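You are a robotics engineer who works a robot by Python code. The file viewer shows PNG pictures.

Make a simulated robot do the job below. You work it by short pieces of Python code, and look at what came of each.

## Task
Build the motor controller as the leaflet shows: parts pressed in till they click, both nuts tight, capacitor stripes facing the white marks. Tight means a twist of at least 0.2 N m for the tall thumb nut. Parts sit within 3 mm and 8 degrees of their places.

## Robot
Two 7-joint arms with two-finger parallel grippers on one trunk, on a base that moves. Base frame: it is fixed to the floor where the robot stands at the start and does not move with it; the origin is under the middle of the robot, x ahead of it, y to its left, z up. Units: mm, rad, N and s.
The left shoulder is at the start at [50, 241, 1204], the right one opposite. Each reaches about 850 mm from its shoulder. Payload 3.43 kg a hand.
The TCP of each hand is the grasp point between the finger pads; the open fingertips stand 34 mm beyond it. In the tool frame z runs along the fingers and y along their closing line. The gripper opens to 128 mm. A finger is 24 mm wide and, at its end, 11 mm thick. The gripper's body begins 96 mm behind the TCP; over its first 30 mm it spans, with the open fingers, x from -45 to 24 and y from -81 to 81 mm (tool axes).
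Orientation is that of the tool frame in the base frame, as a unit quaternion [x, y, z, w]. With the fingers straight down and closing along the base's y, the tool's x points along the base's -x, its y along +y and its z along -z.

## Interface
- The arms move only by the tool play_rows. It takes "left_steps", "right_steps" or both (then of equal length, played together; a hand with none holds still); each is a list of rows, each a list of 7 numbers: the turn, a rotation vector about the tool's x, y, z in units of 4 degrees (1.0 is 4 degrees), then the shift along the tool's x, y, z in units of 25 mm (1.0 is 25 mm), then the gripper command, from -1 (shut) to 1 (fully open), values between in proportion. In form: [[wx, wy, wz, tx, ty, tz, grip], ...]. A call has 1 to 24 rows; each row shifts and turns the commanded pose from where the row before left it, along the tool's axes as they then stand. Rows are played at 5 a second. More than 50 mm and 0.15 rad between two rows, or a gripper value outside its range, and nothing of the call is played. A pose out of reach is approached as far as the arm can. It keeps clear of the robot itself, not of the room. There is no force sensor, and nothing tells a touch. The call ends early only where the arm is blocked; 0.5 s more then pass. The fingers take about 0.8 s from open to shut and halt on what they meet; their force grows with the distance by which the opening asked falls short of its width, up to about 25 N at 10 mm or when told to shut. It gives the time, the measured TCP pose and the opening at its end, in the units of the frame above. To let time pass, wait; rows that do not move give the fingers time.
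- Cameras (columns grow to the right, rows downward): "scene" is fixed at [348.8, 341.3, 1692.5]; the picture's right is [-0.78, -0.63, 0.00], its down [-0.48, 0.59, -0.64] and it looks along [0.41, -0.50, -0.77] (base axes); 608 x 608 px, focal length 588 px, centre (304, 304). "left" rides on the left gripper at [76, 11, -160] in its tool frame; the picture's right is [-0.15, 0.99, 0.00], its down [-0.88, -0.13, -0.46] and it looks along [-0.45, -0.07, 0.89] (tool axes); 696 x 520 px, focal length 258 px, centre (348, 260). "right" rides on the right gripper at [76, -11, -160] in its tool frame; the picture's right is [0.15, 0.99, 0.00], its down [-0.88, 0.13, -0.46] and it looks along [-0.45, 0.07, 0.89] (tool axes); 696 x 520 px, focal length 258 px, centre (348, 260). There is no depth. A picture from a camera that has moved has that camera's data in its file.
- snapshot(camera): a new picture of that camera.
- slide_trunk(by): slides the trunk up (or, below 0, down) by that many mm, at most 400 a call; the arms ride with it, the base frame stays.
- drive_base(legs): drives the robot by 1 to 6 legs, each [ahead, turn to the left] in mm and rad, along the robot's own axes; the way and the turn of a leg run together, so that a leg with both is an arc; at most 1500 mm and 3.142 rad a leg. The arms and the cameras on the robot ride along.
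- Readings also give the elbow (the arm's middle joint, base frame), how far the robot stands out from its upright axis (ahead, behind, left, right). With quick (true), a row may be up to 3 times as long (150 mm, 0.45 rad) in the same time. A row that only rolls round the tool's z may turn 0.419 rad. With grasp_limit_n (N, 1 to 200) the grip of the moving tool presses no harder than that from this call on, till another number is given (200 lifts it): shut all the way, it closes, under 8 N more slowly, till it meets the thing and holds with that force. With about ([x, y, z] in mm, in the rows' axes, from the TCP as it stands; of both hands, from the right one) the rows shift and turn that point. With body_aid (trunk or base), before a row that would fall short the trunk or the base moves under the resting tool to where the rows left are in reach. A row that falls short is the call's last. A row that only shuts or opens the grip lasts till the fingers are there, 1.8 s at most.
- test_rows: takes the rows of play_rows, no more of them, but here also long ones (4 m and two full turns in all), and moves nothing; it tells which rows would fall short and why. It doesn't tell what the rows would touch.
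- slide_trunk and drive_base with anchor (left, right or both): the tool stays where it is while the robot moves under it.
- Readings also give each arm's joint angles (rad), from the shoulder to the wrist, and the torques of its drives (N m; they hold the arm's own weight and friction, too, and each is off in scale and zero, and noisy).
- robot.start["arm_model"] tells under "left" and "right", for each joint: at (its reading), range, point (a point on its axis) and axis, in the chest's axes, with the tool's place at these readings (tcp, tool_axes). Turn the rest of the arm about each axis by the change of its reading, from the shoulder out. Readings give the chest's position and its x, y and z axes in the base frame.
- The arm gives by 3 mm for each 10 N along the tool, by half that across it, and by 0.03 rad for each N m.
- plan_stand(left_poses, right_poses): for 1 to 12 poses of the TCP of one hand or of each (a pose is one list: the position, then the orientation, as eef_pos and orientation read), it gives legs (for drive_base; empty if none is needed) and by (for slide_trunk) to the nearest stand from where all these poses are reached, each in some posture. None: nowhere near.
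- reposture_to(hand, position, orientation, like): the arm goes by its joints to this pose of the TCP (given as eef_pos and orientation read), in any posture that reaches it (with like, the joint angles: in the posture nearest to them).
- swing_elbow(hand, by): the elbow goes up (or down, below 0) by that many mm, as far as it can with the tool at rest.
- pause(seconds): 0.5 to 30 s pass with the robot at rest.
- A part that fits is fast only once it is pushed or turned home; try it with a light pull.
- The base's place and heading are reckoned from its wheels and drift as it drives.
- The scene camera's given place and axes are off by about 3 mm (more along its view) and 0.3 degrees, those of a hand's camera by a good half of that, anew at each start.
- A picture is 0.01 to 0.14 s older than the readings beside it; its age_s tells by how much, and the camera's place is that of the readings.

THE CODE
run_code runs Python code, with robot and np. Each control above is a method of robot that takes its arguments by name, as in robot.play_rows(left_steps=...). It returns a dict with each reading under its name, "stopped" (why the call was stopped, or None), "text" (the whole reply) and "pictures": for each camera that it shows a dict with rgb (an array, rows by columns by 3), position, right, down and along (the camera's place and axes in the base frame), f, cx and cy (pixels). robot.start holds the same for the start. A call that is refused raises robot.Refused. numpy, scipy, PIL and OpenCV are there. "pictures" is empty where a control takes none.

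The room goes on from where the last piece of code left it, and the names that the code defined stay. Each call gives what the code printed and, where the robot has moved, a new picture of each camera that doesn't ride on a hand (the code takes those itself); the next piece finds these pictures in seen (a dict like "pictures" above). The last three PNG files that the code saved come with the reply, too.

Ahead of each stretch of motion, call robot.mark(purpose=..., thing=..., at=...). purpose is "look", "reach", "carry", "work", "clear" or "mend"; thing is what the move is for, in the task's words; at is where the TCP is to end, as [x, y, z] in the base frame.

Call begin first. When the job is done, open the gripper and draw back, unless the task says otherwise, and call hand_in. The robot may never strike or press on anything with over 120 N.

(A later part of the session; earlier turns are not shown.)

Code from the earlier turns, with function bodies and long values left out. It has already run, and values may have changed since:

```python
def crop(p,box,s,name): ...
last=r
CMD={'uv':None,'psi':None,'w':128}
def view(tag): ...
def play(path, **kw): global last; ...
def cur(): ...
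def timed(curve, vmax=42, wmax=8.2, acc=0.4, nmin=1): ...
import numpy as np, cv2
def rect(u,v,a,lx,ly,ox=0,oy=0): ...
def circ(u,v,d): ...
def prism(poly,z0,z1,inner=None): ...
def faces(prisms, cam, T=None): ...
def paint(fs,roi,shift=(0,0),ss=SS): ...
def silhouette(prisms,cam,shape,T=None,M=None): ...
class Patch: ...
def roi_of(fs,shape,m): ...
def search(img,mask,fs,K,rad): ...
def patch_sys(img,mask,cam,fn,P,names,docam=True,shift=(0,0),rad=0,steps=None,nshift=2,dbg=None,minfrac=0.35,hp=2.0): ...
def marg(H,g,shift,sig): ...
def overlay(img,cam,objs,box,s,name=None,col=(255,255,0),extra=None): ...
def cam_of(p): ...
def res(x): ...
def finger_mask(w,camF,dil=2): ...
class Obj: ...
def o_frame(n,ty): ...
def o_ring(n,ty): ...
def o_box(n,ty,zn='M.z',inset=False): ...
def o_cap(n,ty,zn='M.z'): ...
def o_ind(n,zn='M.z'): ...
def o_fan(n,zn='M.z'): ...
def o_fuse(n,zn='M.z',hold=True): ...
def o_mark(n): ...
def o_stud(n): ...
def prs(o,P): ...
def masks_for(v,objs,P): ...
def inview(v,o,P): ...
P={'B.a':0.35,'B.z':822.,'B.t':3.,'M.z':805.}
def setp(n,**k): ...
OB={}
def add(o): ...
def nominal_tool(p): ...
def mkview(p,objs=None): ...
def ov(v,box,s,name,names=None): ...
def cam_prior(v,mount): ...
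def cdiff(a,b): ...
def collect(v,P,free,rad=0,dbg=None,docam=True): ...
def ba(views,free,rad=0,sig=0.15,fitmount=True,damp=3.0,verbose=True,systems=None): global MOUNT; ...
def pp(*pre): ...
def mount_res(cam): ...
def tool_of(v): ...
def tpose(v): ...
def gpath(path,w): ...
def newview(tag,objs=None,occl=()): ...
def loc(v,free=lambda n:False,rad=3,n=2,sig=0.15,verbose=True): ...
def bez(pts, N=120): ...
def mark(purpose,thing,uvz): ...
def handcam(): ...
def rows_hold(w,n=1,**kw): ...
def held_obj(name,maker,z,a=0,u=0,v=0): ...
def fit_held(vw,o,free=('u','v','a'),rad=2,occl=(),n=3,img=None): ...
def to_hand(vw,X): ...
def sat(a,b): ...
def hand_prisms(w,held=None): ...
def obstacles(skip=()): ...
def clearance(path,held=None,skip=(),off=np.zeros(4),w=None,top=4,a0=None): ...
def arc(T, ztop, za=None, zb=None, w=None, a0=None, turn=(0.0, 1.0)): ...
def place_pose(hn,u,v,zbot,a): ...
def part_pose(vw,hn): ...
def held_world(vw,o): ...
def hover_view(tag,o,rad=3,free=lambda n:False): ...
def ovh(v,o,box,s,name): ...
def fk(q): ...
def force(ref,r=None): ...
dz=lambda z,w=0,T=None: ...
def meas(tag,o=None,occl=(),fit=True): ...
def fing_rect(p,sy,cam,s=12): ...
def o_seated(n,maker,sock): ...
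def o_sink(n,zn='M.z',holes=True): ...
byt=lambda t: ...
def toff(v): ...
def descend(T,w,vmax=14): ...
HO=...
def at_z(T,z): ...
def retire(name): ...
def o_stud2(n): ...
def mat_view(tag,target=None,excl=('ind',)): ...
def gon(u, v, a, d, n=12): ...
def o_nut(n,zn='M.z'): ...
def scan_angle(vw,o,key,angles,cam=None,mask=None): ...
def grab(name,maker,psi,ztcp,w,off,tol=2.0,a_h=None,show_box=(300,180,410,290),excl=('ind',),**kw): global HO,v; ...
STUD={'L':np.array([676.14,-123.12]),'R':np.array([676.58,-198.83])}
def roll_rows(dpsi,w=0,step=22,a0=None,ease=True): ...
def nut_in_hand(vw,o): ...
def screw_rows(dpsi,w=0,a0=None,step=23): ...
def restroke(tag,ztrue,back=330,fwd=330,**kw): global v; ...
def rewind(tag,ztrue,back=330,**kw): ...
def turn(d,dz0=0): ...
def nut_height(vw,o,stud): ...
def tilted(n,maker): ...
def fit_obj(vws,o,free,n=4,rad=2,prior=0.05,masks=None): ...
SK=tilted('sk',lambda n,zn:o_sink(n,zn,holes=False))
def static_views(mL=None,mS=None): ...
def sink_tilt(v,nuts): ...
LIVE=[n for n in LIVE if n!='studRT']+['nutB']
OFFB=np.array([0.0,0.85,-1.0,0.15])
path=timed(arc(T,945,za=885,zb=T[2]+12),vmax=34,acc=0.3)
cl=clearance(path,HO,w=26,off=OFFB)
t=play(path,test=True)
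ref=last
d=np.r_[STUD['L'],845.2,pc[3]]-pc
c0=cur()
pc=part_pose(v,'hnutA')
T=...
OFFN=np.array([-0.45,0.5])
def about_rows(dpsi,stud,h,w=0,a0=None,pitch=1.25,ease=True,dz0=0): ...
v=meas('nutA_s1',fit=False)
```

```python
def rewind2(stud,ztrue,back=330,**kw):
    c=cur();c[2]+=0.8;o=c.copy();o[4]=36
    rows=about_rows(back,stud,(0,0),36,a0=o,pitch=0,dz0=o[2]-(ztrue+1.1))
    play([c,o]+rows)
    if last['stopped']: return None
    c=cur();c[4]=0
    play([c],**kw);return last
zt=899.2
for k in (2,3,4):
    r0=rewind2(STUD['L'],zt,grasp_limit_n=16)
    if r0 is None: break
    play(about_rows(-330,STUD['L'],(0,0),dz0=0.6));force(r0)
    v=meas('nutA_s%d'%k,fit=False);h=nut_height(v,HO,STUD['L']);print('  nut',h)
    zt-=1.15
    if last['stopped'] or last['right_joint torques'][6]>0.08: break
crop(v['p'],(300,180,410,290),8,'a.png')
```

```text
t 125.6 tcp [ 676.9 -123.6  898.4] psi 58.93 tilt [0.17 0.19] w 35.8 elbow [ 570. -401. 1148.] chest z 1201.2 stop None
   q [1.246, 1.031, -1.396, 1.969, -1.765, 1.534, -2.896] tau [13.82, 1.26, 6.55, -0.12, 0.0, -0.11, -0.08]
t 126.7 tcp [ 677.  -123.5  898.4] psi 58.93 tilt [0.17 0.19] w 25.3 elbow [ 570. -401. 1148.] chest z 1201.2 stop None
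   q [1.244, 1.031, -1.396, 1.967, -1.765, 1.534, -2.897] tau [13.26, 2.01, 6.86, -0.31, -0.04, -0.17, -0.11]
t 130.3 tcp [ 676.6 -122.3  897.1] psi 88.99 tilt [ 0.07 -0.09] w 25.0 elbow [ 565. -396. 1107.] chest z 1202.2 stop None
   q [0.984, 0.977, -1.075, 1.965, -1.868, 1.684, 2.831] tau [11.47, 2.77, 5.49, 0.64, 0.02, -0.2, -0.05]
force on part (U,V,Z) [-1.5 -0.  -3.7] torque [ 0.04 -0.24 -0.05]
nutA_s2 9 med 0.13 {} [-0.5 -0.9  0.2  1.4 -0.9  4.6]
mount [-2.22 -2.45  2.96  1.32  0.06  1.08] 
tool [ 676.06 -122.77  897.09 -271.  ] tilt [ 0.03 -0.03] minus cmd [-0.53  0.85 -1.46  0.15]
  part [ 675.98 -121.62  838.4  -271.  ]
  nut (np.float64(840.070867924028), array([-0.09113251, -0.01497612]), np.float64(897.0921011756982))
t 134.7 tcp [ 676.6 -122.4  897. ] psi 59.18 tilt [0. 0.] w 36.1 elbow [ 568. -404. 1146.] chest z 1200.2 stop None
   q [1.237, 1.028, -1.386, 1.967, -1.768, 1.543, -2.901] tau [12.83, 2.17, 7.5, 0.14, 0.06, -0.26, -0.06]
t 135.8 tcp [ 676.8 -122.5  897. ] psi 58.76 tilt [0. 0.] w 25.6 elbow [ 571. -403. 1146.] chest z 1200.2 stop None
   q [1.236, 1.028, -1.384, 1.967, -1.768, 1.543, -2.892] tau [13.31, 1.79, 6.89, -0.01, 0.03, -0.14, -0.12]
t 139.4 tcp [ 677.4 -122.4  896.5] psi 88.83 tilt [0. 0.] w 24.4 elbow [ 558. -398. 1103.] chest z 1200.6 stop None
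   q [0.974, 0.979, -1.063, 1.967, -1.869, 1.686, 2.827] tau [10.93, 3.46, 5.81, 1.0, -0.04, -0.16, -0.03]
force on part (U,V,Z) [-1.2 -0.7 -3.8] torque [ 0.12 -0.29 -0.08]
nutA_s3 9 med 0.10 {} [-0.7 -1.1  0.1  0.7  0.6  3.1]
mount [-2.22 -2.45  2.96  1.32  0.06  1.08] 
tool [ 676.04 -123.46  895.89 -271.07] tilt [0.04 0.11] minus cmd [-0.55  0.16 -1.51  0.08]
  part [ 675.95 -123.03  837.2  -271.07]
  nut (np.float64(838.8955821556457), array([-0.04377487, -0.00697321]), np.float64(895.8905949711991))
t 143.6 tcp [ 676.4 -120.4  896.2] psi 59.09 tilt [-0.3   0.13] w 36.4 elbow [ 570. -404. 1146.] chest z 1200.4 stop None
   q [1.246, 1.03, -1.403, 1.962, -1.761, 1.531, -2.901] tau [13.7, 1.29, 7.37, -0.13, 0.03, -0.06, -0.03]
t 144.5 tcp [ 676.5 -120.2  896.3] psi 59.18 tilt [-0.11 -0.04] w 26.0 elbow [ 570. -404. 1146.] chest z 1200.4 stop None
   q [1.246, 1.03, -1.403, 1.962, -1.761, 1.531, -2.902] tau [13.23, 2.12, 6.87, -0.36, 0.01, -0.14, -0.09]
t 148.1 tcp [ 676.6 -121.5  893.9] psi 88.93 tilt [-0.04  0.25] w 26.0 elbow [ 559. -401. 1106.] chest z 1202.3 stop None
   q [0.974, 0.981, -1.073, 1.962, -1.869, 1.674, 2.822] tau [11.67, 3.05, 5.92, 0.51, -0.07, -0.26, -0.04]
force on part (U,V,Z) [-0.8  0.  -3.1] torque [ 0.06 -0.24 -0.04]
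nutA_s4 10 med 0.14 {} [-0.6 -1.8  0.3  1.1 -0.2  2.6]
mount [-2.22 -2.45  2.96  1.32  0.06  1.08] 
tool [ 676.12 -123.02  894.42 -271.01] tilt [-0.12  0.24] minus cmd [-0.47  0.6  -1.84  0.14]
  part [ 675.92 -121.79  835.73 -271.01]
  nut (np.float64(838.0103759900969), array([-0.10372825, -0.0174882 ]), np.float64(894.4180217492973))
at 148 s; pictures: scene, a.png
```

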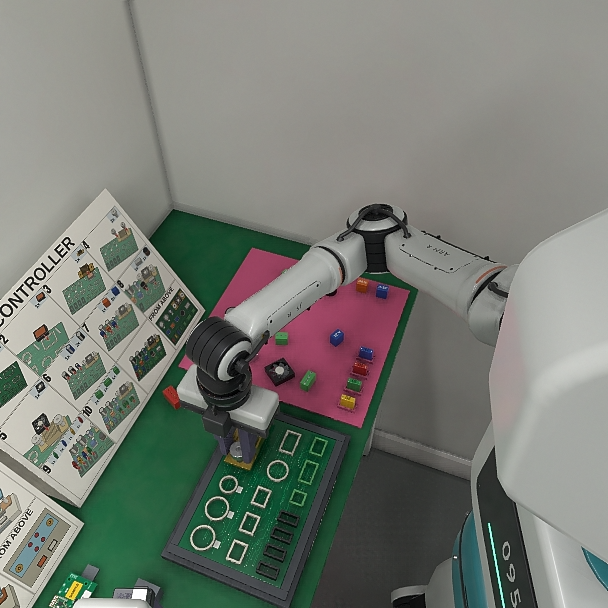

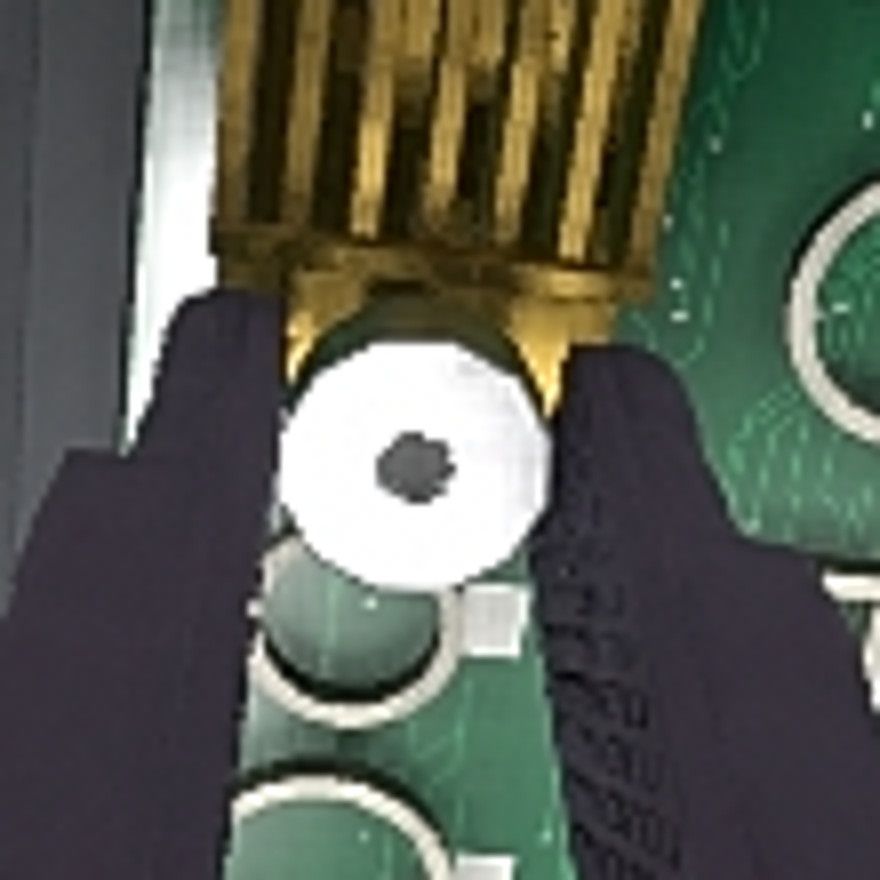

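```python
r0=rewind2(STUD['L'],896.1,back=240)
tot=0
for d in [90,30,30,30,30,30]:
    t7=turn(d,0.3 if tot==0 else 0);tot+=d;print('t7',t7,tot)
    if t7>0.1 or last['stopped']: break
force(r0);v=meas('nutA_s5',fit=False);nut_in_hand(v,HO);print(nut_height(v,HO,STUD['L']))
ws=sink_tilt(v,[STUD['R'],STUD['L']])
crop(v['p'],(300,180,410,290),8,'a.png')
```

```text
t 151.8 tcp [ 676.2 -121.8  893.4] psi -31.21 tilt [-0.06  0.15] w 35.9 elbow [ 568. -404. 1136.] chest z 1202.5 stop None
   q [1.162, 1.021, -1.307, 1.965, -1.798, 1.567, -1.333] tau [12.91, 2.7, 7.04, 0.41, -0.01, -0.13, -0.03]
t 152.7 tcp [ 676.3 -121.9  893.4] psi -30.86 tilt [0.05 0.1 ] w 25.9 elbow [ 568. -404. 1136.] chest z 1202.5 stop None
   q [1.161, 1.021, -1.307, 1.965, -1.799, 1.567, -1.337] tau [12.89, 2.19, 6.96, 0.72, -0.03, -0.1, -0.06]
t 154.1 tcp [ 676.2 -122.2  892.7] psi -121.24 tilt [0. 0.] w 25.9 elbow [ 563. -404. 1123.] chest z 1200.3 stop None
   q [1.101, 1.011, -1.232, 1.965, -1.82, 1.604, 0.232] tau [12.98, 3.03, 6.81, 0.42, -0.13, -0.21, -0.02]
t7 -0.02 90
t 154.8 tcp [ 676.2 -122.2  892.7] psi -150.97 tilt [-0.11 -0.01] w 25.9 elbow [ 567. -403. 1123.] chest z 1201.9 stop None
   q [1.089, 1.007, -1.218, 1.965, -1.827, 1.607, 0.75] tau [12.14, 3.41, 7.15, 0.18, -0.02, -0.1, 0.01]
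t7 0.01 120
t 155.5 tcp [ 676.1 -122.3  892.6] psi 179.14 tilt [0. 0.] w 26.7 elbow [ 563. -399. 1120.] chest z 1201.9 stop None
   q [1.056, 1.0, -1.178, 1.963, -1.84, 1.627, 1.265] tau [13.01, 2.98, 7.14, 0.45, -0.05, -0.1, 0.01]
t7 0.01 150
t 156.7 tcp [ 676.3 -122.3  892.2] psi 149.14 tilt [0.05 0.1 ] w 25.0 elbow [ 562. -401. 1111.] chest z 1201.9 stop None
   q [1.021, 0.993, -1.136, 1.963, -1.854, 1.646, 1.785] tau [13.18, 3.46, 6.46, 0.72, -0.07, -0.07, -0.04]
t7 -0.04 180
t 157.7 tcp [ 677.2 -121.9  893.9] psi 118.93 tilt [ 0.09 -0.07] w 25.7 elbow [ 559. -400. 1109.] chest z 1200.2 stop None
   q [1.018, 0.991, -1.126, 1.965, -1.854, 1.655, 2.313] tau [13.0, 4.22, 6.76, 0.72, 0.01, -0.15, -0.07]
t7 -0.07 210
t 158.7 tcp [ 677.2 -121.9  893.6] psi 89.25 tilt [ 0.07 -0.09] w 25.9 elbow [ 562. -398. 1102.] chest z 1200.2 stop None
   q [0.983, 0.981, -1.08, 1.965, -1.869, 1.676, 2.822] tau [12.84, 3.16, 6.31, 0.5, 0.15, -0.1, 0.09]
t7 0.09 240
force on part (U,V,Z) [-0.5 -0.4 -1. ] torque [ 0.11  0.05 -0.15]
nutA_s5 10 med 0.16 {} [-0.3 -1.4  0.1  1.5 -1.8  1.4]
mount [-2.22 -2.45  2.96  1.32  0.06  1.08] 
tool [ 676.02 -123.2   892.73 -270.69] tilt [0.05 0.07] minus cmd [-0.57  0.42 -3.33  0.46]
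  part [ 675.89 -122.42  834.04 -270.69]
held hnutA {'u': np.float64(1.33), 'v': np.float64(0.23), 'z': -58.69, 'a': np.float64(0.0)} sd [0.06 0.07] noise 31.5
   angle 7.5 [1.08 1.15 1.2  1.22 1.23 1.2  1.16 1.09 1.05 1.   1.   1.05]
(np.float64(837.4279945338573), array([-0.14397808, -0.02413326]), np.float64(892.7349667202664))
sk {'u': 676.4, 'v': -160.9, 'z': 832.12, 'a': -89.47, 'tu': -0.31, 'tv': 0.49} sd [0.06 0.06 0.2  0.06 0.21 0.16]
at 159 s; pictures: scene, a.png
```

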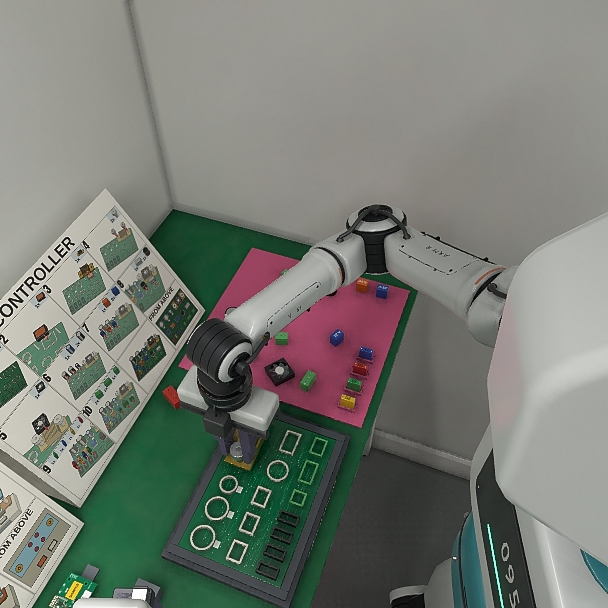

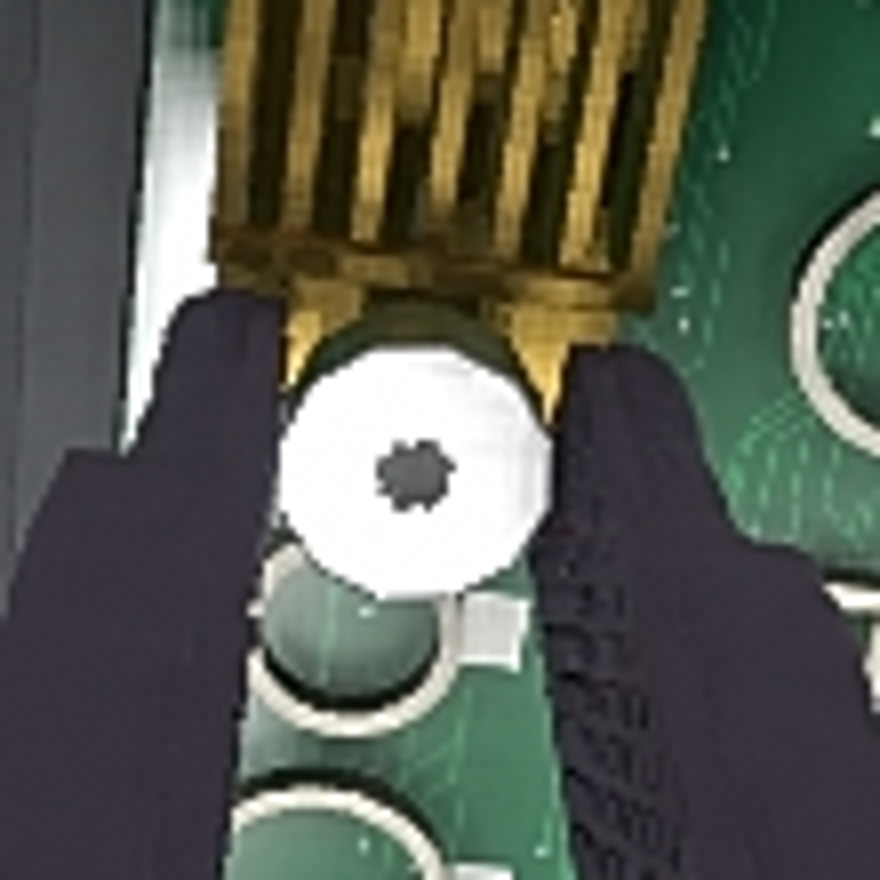

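```python
c=cur();c[3]-=4
play([c],grasp_limit_n=20);print(last['right_joint torques'][6])
v=meas('nutA_s6',fit=False);nut_in_hand(v,HO)
```

```text
t 159.4 tcp [ 677.2 -121.8  893.6] psi 85.24 tilt [-0.1  -0.06] w 25.9 elbow [ 559. -398. 1104.] chest z 1200.2 stop None
   q [0.977, 0.979, -1.075, 1.965, -1.871, 1.677, 2.892] tau [12.69, 3.59, 6.72, 0.27, 0.05, -0.16, 0.05]
0.05
nutA_s6 10 med 0.15 {} [-0.6 -1.3 -0.4  1.1  1.   1.5]
mount [-2.22 -2.45  2.96  1.32  0.05  1.08] 
tool [ 676.09 -123.09  892.8  -274.74] tilt [0.06 0.08] minus cmd [-0.5   0.53 -3.27  0.41]
  part [ 675.97 -121.58  834.1  -267.24]
held hnutA {'u': np.float64(1.14), 'v': np.float64(0.27), 'z': -58.69, 'a': np.float64(7.5)} sd [0.07 0.07] noise 31.8
   angle 12.5 [1.   1.06 1.12 1.16 1.18 1.19 1.19 1.17 1.12 1.08 1.05 1.  ]
at 159 s; pictures: scene
```

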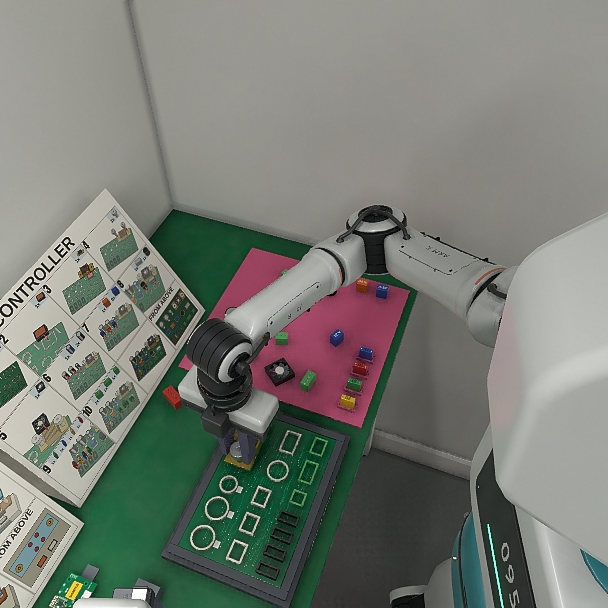

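```python
c=cur()
rows=[c+np.array([0,0,0,-0.3*(i+1),0]) for i in range(8)]
play(rows,grasp_limit_n=200);print(last['right_joint torques'][6])
v=meas('nutA_s7',fit=False);nut_in_hand(v,HO)
```

```text
t 161.1 tcp [ 677.2 -121.7  893.6] psi 83.03 tilt [-0.06  0.1 ] w 25.9 elbow [ 562. -397. 1107.] chest z 1200.2 stop None
   q [0.974, 0.977, -1.072, 1.965, -1.873, 1.679, 2.93] tau [12.27, 3.66, 6.7, 0.2, -0.02, -0.1, 0.12]
0.12
nutA_s7 10 med 0.16 {} [-1.  -1.3 -0.2  0.8  0.1  1.3]
mount [-2.22 -2.45  2.96  1.32  0.05  1.08] 
tool [ 676.13 -123.    892.74 -276.99] tilt [0.04 0.12] minus cmd [-0.46  0.62 -3.33  0.56]
  part [ 676.04 -121.72  834.05 -264.49]
held hnutA {'u': np.float64(1.11), 'v': np.float64(0.29), 'z': -58.69, 'a': np.float64(12.5)} sd [0.06 0.07] noise 29.6
   angle -12.5 [1.02 1.   1.07 1.11 1.16 1.19 1.2  1.18 1.15 1.12 1.05 1.01]
at 161 s; pictures: scene
```

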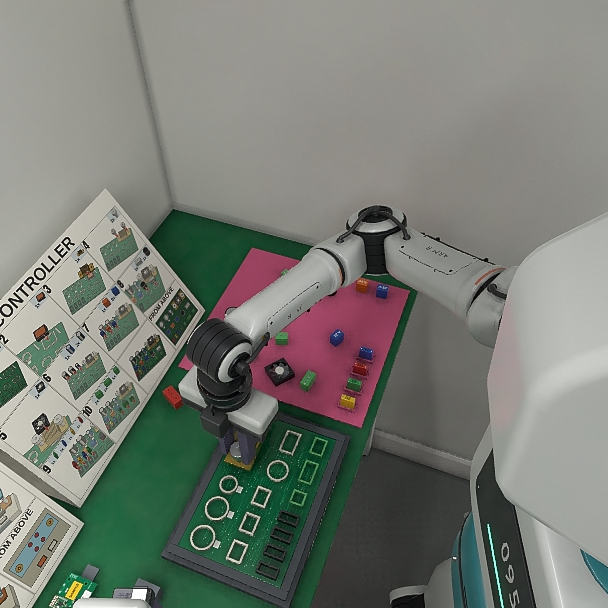

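```python
o=cur();o[4]=36
rows=roll_rows(60,36,23,a0=o)
for i,x in enumerate(rows): x[2]+=1.8*(i+1)/len(rows)
play([o]+rows);z7=[last['right_joint torques'][6]]
c=cur();c[4]=0;play([c]);z7.append(last['right_joint torques'][6])
def twist(n,stop=0.36):
    import io,contextlib
    log=[]
    for k in range(n):
        c=cur();rows=[c+np.array([0,0,0,-s,0]) for s in np.cumsum([3.5,2.5,0.4,0.3,0.3,0.3])]
        with contextlib.redirect_stdout(io.StringIO()):
            t0=last['time_s'];play(rows);p=view('tw');vw=dict(img=p['rgb'],p=p,cam=None);nut_in_hand(vw,HO)
        log.append(last['right_joint torques'][6]+0.06)
        print('psi %.1f torque %.2f w %.1f angle in hand %.1f dt %.1f'%(CMD['psi'],log[-1],last['right_grip_width'],P[HO.name+'.a'],last['time_s']-t0))
        if last['stopped'] or (log[-1]>=stop): break
    return log
print(z7);log=twist(7)
```

```text
t 163.2 tcp [ 677.4 -121.8  894.1] psi 142.66 tilt [ 0.05 -0.15] w 36.1 elbow [ 566. -399. 1109.] chest z 1200.2 stop None
   q [1.025, 0.988, -1.129, 1.963, -1.848, 1.656, 1.897] tau [13.21, 3.83, 6.5, 0.22, -0.01, -0.15, -0.12]
t 164.0 tcp [ 677.1 -122.1  894. ] psi 142.89 tilt [-0.21 -0.15] w 25.1 elbow [ 564. -400. 1110.] chest z 1200.2 stop None
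   q [1.023, 0.988, -1.129, 1.963, -1.848, 1.658, 1.897] tau [14.23, 2.65, 6.95, 0.22, -0.03, -0.23, -0.08]
[-0.12, -0.08]
psi -224.8 torque 0.24 w 25.0 angle in hand -15.0 dt 1.3
psi -232.1 torque 0.11 w 25.7 angle in hand -10.0 dt 1.3
psi -239.4 torque 0.08 w 25.9 angle in hand -2.5 dt 1.4
psi -246.8 torque 0.13 w 25.8 angle in hand 5.0 dt 1.5
psi -254.1 torque 0.01 w 25.2 angle in hand -15.0 dt 1.3
psi -261.4 torque 0.04 w 24.5 angle in hand -10.0 dt 1.9
psi -268.7 torque 0.31 w 24.5 angle in hand -5.0 dt 1.3
at 174 s; pictures: scene
```

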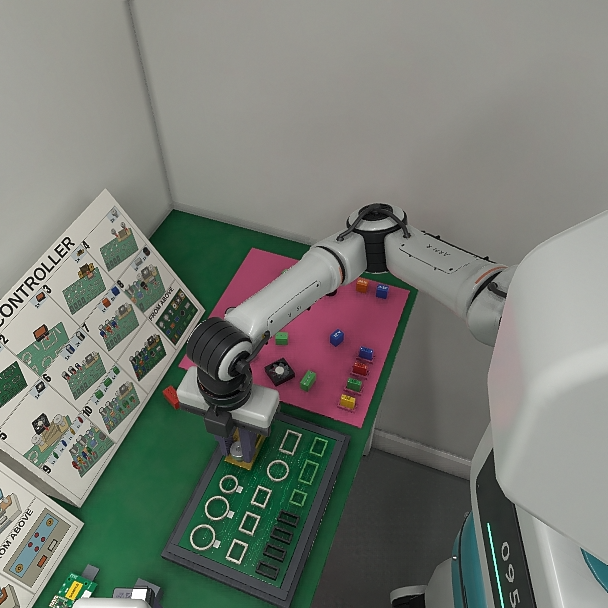

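```python
setp('nutA',u=STUD['L'][0],v=STUD['L'][1],a=-268.7-5,z=836.5);OB['nutA']=o_nut('nutA','nutA.z')
LIVE=[n for n in LIVE if n!='studLT']+['nutA'];P['nutB.z']=836.6
mark('clear','thumb nut',[*CMD['uv'][:2],915])
rows_hold(38)
v=newview('nutA_rel',list(LIVE));off=loc(v,lambda n:n in('nutA.a',),rad=2)
def resync(off,want):
    d=np.array(off)-want;CMD['uv']=CMD['uv']+d[:3];CMD['psi']=CMD['psi']+0*d[3];print('resync',d.round(2))
OFFB=np.array([-0.3,0.7,-1.0,0.15]);resync([OFFB[0],OFFB[1],off[2],0],OFFB)
T=np.r_[np.array([*STUD['R'],896,-180])-OFFB,38]
path=timed(arc(T,918,za=910,zb=910),vmax=20,acc=0.5)
if clearance(path,off=OFFB,top=6)>0.5:
    mark('reach','thumb nut',T)
    play(path)
    v=newview('nutB_re',list(LIVE));off=loc(v,lambda n:n in('nutB.a',),rad=2);pp('nutB')
    print(to_hand(v,[*STUD['R'],868.6]))
    ovh(v,None,(200,160,420,300),6,'a.png')
```

```text
t 175.4 tcp [ 677.6 -122.   894.8] psi 91.28 tilt [0.02 0.16] w 38.5 elbow [ 562. -401. 1106.] chest z 1201.7 stop None
   q [0.981, 0.983, -1.079, 1.965, -1.866, 1.672, 2.786] tau [12.65, 2.8, 6.72, 0.33, -0.1, -0.22, -0.05]
nutA_rel 12 med 0.19 {} [-0.9 -0.7  0.1  3.1 -1.   3.9]
mount [-2.22 -2.45  2.96  1.32  0.05  1.07] 
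tool [ 676.2  -122.83  894.35 -268.57] tilt [0.01 0.23] minus cmd [-0.39  0.79 -3.51  0.08]
resync [ 0.    0.   -2.51 -0.15]
clear [('sink', (2.4, 'finger', 13)), ('nutB', (5.6, 'finger', 12)), ('nutA', (6.2, 'finger', 0))]
t 178.6 tcp [ 675.5 -198.3  894.8] psi -179.81 tilt [0. 0.] w 38.5 elbow [ 521. -455. 1140.] chest z 1201.7 stop None
   q [0.955, 1.232, -1.091, 2.018, -1.791, 1.559, 1.086] tau [10.4, 5.5, 6.67, 0.12, -0.1, -0.32, -0.05]
nutB_re 26 med 0.21 {} [ 0.2 -1.1  1.   1.5  0.5  1.1]
mount [-2.22 -2.45  2.96  1.33  0.05  1.07] 
tool [ 675.96 -198.94  895.29 -179.81] tilt [-0.04  0.02] minus cmd [-0.92  0.59 -1.71  0.34]
nutB: u=676.58 v=-198.83 a=-174.00 z=836.60
[ -0.64377749  -0.10111726 -26.68819264]
at 179 s; pictures: scene, a.png
```

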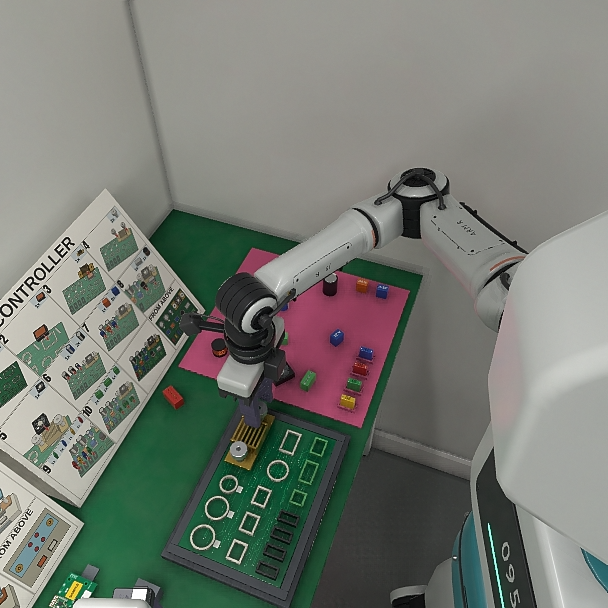

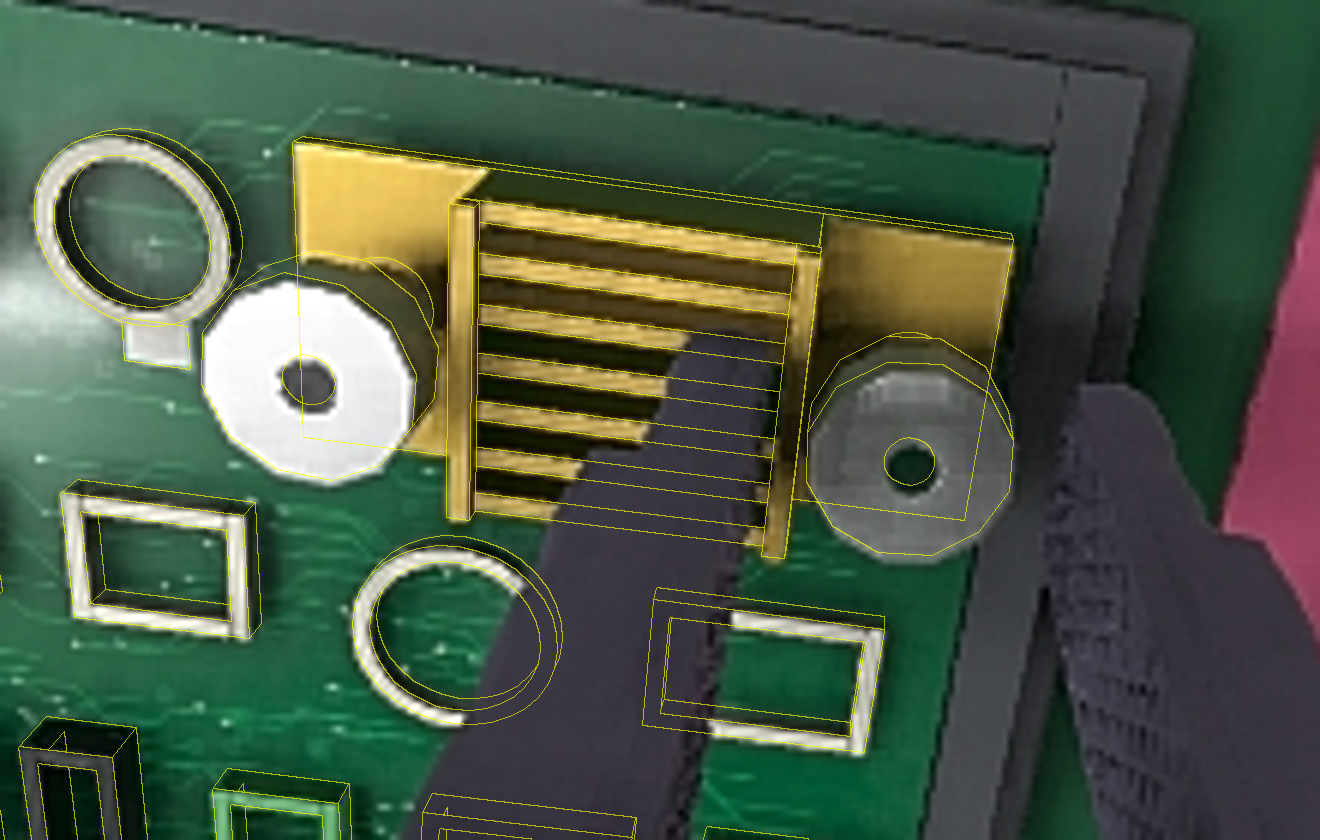

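```python
mark('work','thumb nut',cur())
HO=OB['hnutB'];setp('hnutB',u=0,v=0,a=6,z=-58.7)
rows_hold(0);print('zero',last['right_joint torques'][6])
p=view('tw');nut_in_hand(dict(img=p['rgb'],p=p,cam=None),HO)
log=twist(6,stop=0.30)
```

```text
t 179.3 tcp [ 675.5 -198.6  894.7] psi -179.81 tilt [0. 0.] w 24.5 elbow [ 521. -455. 1140.] chest z 1201.7 stop None
   q [0.955, 1.234, -1.089, 2.016, -1.791, 1.557, 1.084] tau [10.59, 5.95, 6.55, 0.45, -0.03, -0.45, -0.04]
zero -0.04
held hnutB {'u': np.float64(0.63), 'v': np.float64(0.07), 'z': -58.7, 'a': 6.0} sd [0.05 0.07] noise 8.9
   angle 5.0 [1.1  1.14 1.17 1.18 1.16 1.12 1.07 1.03 1.   1.   1.03 1.06]
psi -187.5 torque 0.34 w 24.5 angle in hand 10.0 dt 1.4
at 181 s; pictures: scene
```

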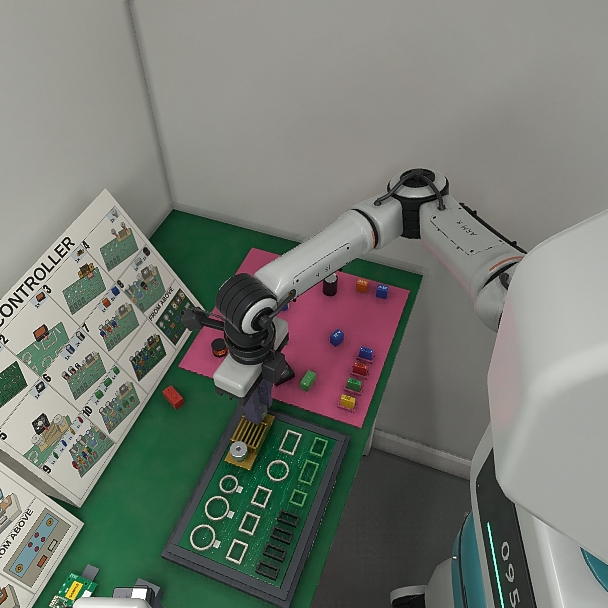

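```python
log=twist(1)
v=meas('nutB_tight',fit=False)
ws=sink_tilt(v,[STUD['R'],STUD['L']])
overlay(v['img'],v['cam'],[SK.fn(P)],(200,160,420,300),6,'b.png')
```

```text
psi -194.8 torque 0.35 w 24.5 angle in hand 10.0 dt 1.4
nutB_tight 20 med 0.20 {} [ 0.1 -0.7  0.6 -0.   1.6  3.4]
mount [-2.22 -2.45  2.96  1.33  0.05  1.07] 
tool [ 675.94 -198.98  895.1  -193.74] tilt [ 0.09 -0.16] minus cmd [-0.94  0.55 -1.9   1.01]
  part [ 675.45 -199.1   836.4  -183.74]
sk {'u': 676.38, 'v': -160.89, 'z': 833.0, 'a': -89.53, 'tu': -0.28, 'tv': 0.29} sd [0.06 0.05 0.1  0.05 0.09 0.09]
at 182 s; pictures: scene, b.png
```

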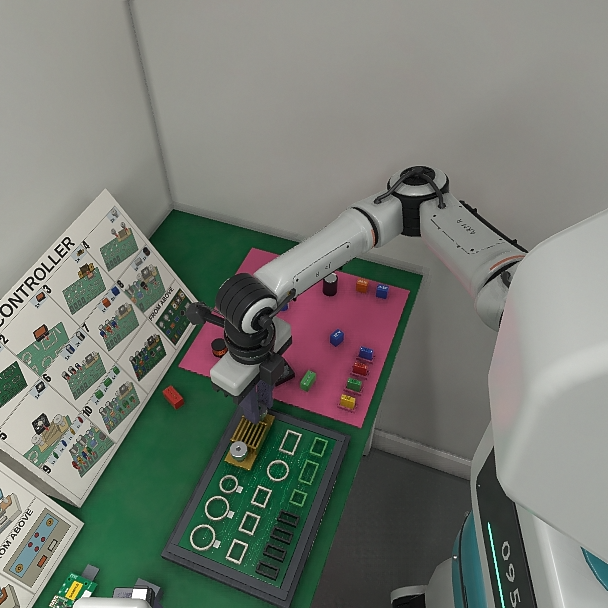

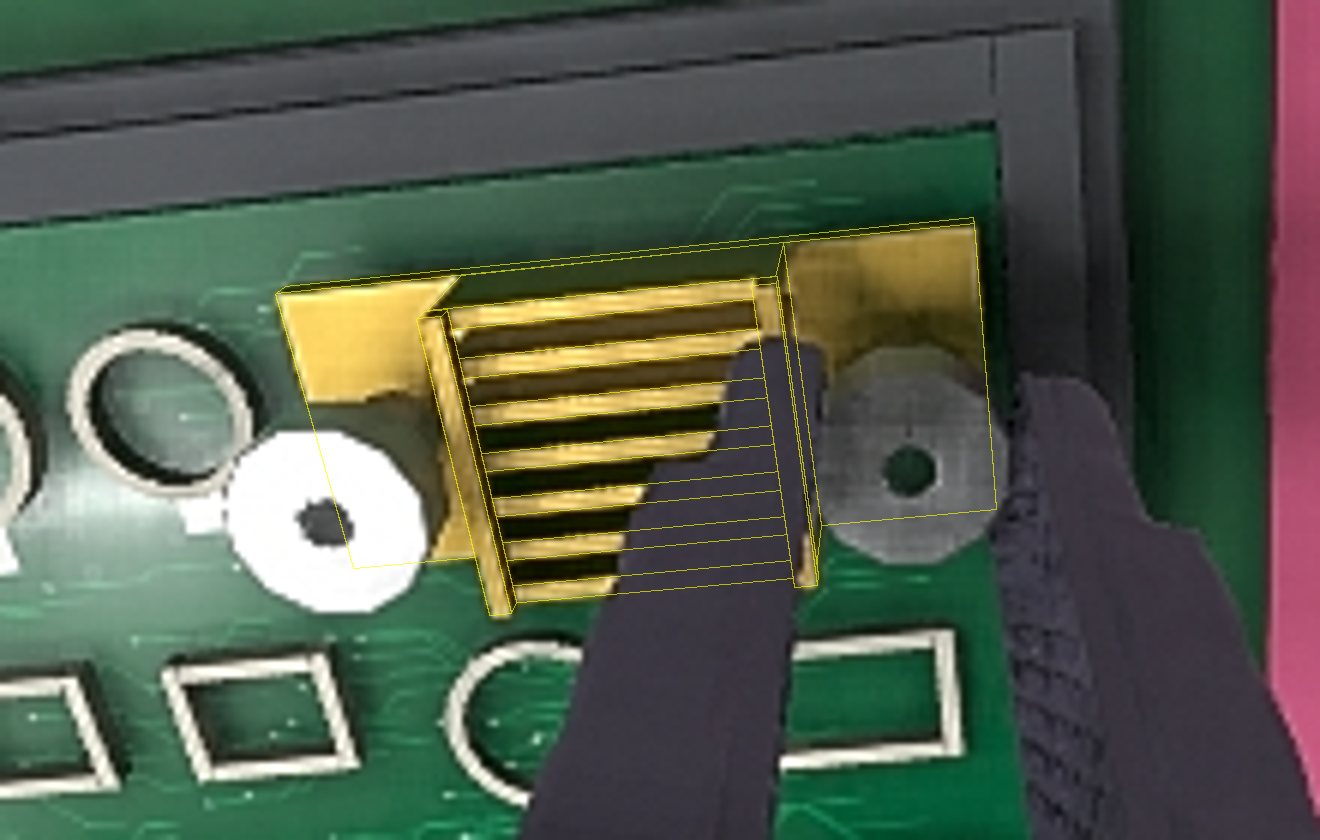

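```python
setp('sink',u=676.4,v=-160.9,a=-89.5,z=832.7);P['nutB.a']=-183.7
OFFM=np.array([0.1,1.5,-1.5,0.1]);OFFB=np.array([-0.2,0.7,-1.0,0.15])
def reach_path(name,psi,ztcp,w,ztop,za,zb=None,w0=None):
    T=np.r_[np.array([P[name+'.u'],P[name+'.v'],ztcp,psi])-OFFM,w]
    zb=zb or P['M.z']+P['hgt.'+name]+35.5+8
    c=arc(T,ztop,za=za,zb=zb)
    # slow down over the last stretch
    path=timed(c[c[:,2]>=min(zb,c[0,2])-1e-6] if False else c[:-9],vmax=38,acc=0.4)
    k=int(np.ceil((zb-T[2])/11));path+=[at_z(T,zb+(T[2]-zb)*s) for s in (1-(1-np.arange(1,k+1)/k)**1.3)]
    if w0 is not None:
        for x in path:
            if np.linalg.norm(x[:2]-cur()[:2])<15: x[4]=w0
    return T,path
def take(name,maker,thing,psi,ztcp,w,ztop,za,tol=2.5,w0=None,mincl=2.5,show_box=(300,180,410,290),go=True,**kw):
    global HO,v,off
    if go:
        T,path=reach_path(name,psi,ztcp,w,ztop,za,w0=w0)
        cl=clearance(path,off=OFFM,top=6)
        t=[play(path[:24],test=True)] if len(path)>24 else [play(path,test=True)]
        if cl<mincl or 'every row' not in t[0]: print('NOT GOING',t);return False
        mark('reach',thing,T)
        play(path)
        if last['stopped']: return False
    v,off=mat_view(name+'_pre',name,excl=())
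    hz=to_hand(v,[P[name+'.u'],P[name+'.v'],P['M.z']]);print('in hand frame',hz.round(2))
    if np.abs(hz[:2]).max()>tol or name not in v['sh'] or np.linalg.norm(v['sh'][name])>0.8: print('NOT CLOSING');ovh(v,None,(0,0,696,400),2,'a.png');return False
    rows_hold(0,grasp_limit_n=200)
    v=newview(name+'_grip',[n for n in LIVE if n!=name],[name]);off=loc(v,n=1,rad=2,verbose=False)
    hz=to_hand(v,[P[name+'.u'],P[name+'.v'],P['M.z']-0.4])
    a=P.get(name+'.a',0)-tpose(v)[0][3]
    HO=held_obj(name,maker,hz[2],u=hz[0],a=a);fit_held(v,HO,free=('u','v','a') if name+'.a' in P else ('u','v'))
    overlay(v['img'],handcam(),[HO.fn(P)],show_box,8,'a.png')
    retire(name);LIVE.remove(name);return True
for n,h in dict(fan=13.4,capA=39,capB=39,capC=30,relB1=23,relB2=23,relO=23,can=15,ind=23,fR=27.5,fY=27.5,fB=27.5,fG=27.5,t2=20.3,t3=20.3,t4=20.3).items(): P['hgt.'+n]=h
mark('clear','thumb nut',[*CMD['uv'][:2],915])
rows_hold(52)
take('fan',lambda n,zn:o_fan(n,zn),'fan',P['fan.a']-180,P['M.z']+40,52,ztop=918,za=912)
```

```text
t 182.8 tcp [ 676.6 -197.5  895.1] psi 165.21 tilt [ 0.22 -0.06] w 52.0 elbow [ 523. -456. 1143.] chest z 1202.1 stop None
   q [0.979, 1.234, -1.121, 2.019, -1.791, 1.552, 1.353] tau [10.46, 5.15, 6.79, -0.12, 0.0, -0.11, -0.08]
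clear [('fan', (6.3, 'finger', 12)), ('sink', (7.4, 'finger', 0)), ('t4', (9.3, 'finger', 12)), ('nutB', (10.5, 'finger', 1)), ('can', (12.6, 'finger', 11)), ('nutA', (23.2, 'finger', 0))]
t 185.8 tcp [ 688.5 -310.9  843.4] psi -126.96 tilt [-0.14  0.07] w 52.0 elbow [ 467. -492. 1170.] chest z 1202.1 stop None
   q [0.824, 1.463, -1.169, 1.871, -1.747, 1.269, -0.159] tau [7.35, 8.66, 6.58, -0.62, -0.09, -0.3, -0.08]
fan_pre 10 med 0.23 {'Scan': 0.7} [-0.2  1.1  0.  -1.2  1.   1.6]
mount [-2.22 -2.45  2.96  1.33  0.05  1.07] max step 0.02
tool [ 688.04 -309.84  843.08 -126.8 ] tilt [-0.09 -0.11] minus cmd [-0.52  1.81 -1.8   0.18]
fan [np.float64(688.81), np.float64(-309.83), np.float64(53.18)] moved [np.float64(0.15), np.float64(0.32), np.float64(0.06)] seen
in hand frame [ -0.57   0.62 -39.7 ]
t 186.6 tcp [ 688.7 -310.8  843. ] psi -126.96 tilt [-0.14  0.07] w 39.2 elbow [ 467. -492. 1170.] chest z 1202.1 stop None
   q [0.824, 1.463, -1.169, 1.869, -1.749, 1.269, -0.159] tau [8.13, 9.16, 6.48, -0.22, 0.06, -0.2, -0.1]
tool [ 688.28 -309.65  842.56 -126.82] tilt [-0.06 -0.13] minus cmd [-0.28  2.01 -2.32  0.16]
held hfan {'u': np.float64(-0.07), 'v': np.float64(-0.08), 'z': -39.58, 'a': np.float64(180.16)} sd [0.03 0.03 0.15] noise 9.2
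at 187 s; pictures: scene, a.png
```

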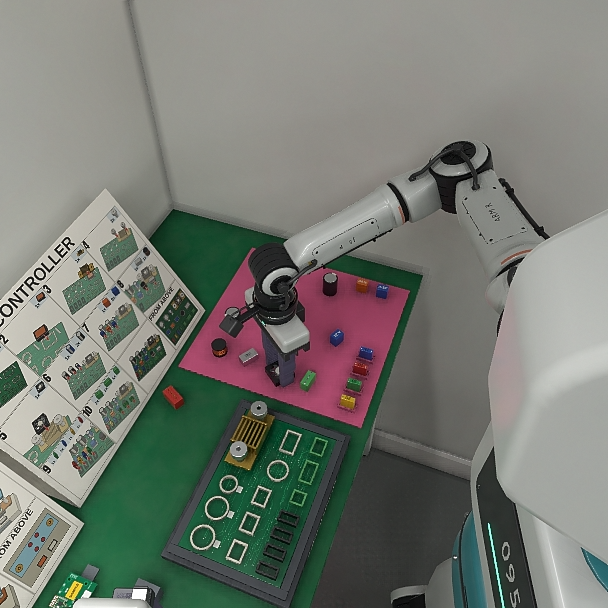

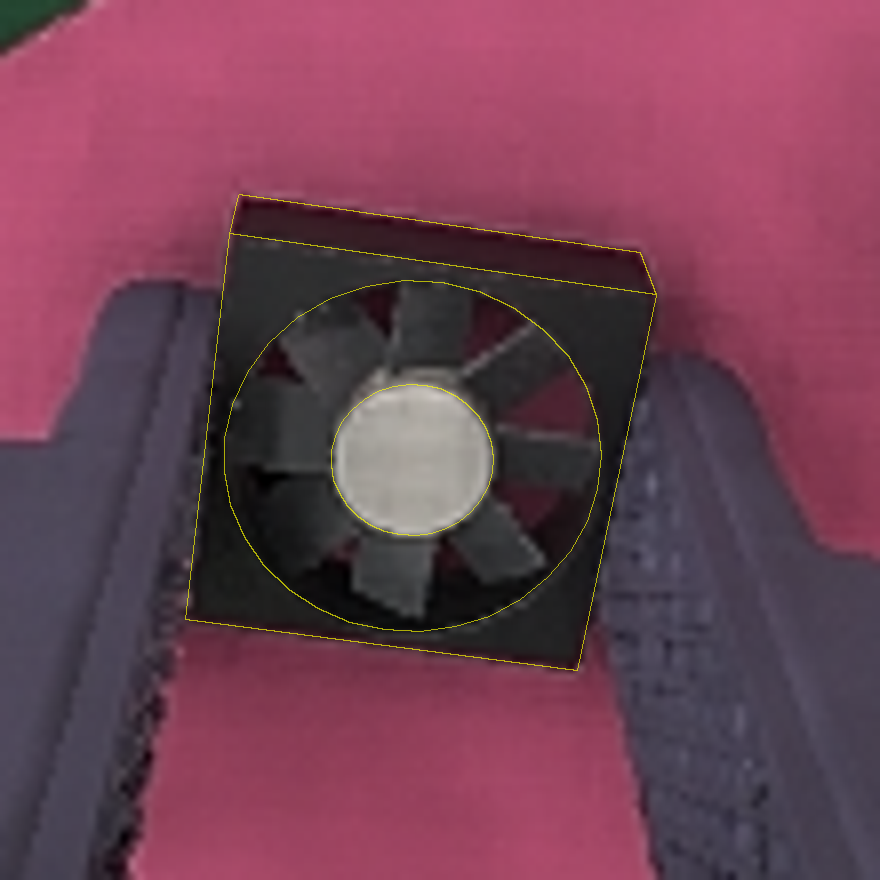

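```python
import inspect, types
fn=[k for k,v in globals().items() if isinstance(v,types.FunctionType)]
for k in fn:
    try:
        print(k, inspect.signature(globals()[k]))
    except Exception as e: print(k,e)
print(cur()); print(LIVE)
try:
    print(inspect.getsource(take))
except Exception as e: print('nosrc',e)
```

```text
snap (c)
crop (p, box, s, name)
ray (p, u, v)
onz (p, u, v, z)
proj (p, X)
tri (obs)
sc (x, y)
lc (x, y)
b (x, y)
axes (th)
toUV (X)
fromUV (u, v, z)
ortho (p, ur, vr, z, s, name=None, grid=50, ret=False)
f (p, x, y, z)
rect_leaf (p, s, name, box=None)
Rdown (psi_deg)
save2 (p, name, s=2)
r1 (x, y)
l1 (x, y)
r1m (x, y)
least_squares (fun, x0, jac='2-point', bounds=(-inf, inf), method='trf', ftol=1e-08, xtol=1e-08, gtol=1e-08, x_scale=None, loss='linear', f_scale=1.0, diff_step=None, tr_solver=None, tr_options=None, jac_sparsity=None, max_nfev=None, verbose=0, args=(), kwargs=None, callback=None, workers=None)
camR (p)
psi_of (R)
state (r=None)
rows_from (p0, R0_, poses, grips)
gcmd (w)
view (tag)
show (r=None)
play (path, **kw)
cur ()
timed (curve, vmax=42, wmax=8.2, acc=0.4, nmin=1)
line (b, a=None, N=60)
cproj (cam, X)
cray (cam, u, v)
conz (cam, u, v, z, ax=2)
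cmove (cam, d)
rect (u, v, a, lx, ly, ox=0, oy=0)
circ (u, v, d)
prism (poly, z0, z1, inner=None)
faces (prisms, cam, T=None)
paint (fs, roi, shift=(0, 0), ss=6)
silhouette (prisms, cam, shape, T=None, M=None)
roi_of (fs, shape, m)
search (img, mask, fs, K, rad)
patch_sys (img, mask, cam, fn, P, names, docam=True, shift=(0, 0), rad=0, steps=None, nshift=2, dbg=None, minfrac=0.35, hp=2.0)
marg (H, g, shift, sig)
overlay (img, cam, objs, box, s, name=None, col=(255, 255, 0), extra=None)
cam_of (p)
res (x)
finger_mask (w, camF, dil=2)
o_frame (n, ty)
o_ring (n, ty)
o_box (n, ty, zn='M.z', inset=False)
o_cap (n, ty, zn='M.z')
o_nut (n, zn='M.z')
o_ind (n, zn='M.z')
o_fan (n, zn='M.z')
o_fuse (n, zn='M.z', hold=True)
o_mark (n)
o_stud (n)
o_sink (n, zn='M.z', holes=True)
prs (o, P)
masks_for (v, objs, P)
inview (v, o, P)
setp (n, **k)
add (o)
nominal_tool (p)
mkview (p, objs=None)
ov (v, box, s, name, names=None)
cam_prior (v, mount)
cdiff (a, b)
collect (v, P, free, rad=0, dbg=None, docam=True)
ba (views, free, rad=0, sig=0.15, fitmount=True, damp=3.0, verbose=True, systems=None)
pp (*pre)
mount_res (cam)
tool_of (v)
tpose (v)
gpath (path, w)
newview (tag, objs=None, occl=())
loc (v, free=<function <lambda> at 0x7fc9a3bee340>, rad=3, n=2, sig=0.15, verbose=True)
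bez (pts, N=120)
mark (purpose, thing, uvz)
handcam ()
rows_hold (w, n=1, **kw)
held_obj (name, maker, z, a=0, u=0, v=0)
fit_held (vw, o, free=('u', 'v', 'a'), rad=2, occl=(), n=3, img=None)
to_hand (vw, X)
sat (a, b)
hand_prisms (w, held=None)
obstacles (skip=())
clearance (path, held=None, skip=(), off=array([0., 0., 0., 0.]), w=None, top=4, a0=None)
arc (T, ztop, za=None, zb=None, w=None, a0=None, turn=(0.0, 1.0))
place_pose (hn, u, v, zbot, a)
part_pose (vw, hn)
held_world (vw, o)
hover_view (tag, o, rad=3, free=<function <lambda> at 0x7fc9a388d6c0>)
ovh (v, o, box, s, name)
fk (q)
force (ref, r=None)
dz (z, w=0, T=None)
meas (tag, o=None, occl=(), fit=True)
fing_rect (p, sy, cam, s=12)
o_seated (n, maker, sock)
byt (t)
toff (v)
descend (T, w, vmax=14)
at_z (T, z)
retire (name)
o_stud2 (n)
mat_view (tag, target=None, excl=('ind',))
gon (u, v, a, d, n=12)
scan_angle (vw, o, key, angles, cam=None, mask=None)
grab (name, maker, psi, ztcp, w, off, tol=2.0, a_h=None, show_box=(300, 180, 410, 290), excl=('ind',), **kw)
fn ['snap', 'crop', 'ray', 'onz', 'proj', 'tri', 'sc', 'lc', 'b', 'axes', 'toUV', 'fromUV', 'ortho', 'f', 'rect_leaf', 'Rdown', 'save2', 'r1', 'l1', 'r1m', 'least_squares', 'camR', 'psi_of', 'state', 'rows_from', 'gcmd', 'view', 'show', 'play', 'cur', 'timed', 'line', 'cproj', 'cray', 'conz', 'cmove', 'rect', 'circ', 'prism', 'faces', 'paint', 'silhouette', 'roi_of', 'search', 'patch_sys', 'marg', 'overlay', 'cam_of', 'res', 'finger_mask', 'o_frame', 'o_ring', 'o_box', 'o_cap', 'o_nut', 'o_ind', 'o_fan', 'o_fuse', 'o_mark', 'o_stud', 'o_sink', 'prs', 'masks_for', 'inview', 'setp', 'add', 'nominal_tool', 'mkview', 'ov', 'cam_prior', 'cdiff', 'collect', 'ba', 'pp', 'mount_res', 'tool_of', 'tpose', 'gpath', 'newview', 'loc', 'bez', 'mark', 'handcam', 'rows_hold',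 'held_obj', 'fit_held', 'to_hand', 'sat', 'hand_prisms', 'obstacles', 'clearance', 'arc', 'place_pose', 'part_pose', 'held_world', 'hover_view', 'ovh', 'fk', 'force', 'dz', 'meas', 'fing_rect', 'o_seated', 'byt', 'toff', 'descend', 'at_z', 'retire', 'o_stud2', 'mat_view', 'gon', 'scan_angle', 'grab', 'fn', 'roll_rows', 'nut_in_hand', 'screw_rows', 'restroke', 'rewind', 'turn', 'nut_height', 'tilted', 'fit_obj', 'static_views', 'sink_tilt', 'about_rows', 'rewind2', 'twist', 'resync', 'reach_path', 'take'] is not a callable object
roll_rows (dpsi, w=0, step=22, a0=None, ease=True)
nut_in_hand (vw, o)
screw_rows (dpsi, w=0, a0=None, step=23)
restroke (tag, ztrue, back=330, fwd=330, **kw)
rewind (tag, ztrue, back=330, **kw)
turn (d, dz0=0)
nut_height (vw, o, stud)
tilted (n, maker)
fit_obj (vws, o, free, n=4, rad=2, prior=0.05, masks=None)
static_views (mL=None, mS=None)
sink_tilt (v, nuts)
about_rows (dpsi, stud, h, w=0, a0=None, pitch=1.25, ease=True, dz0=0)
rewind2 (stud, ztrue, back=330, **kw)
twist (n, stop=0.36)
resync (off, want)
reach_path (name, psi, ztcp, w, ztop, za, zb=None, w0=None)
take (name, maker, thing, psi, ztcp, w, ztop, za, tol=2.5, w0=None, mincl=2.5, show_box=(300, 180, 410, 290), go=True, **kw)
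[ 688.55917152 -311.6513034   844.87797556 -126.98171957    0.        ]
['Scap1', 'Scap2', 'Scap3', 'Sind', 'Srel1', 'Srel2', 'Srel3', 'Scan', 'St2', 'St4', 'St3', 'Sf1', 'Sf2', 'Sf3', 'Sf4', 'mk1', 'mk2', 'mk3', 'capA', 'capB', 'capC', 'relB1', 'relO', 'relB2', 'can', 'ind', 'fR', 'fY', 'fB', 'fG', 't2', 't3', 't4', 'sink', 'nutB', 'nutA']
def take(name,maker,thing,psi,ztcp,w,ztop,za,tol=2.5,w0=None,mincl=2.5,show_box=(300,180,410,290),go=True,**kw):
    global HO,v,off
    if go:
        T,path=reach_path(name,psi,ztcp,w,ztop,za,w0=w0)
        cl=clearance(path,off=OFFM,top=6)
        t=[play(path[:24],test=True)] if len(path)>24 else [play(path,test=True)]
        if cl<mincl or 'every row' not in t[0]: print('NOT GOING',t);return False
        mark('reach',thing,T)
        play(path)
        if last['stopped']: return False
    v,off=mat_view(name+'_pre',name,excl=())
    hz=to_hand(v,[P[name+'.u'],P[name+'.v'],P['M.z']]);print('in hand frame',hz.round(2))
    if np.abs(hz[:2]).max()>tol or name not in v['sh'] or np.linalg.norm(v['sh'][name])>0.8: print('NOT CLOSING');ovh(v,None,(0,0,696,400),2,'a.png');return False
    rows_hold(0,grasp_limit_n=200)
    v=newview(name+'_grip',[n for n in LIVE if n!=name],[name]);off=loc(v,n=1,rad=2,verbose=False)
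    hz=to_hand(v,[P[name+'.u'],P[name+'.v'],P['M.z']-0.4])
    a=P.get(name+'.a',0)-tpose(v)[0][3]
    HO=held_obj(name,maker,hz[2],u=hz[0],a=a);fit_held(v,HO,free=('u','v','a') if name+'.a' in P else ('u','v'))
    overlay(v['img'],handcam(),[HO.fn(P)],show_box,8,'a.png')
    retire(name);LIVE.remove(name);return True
at 187 s; pictures: none, as the robot has not moved
```

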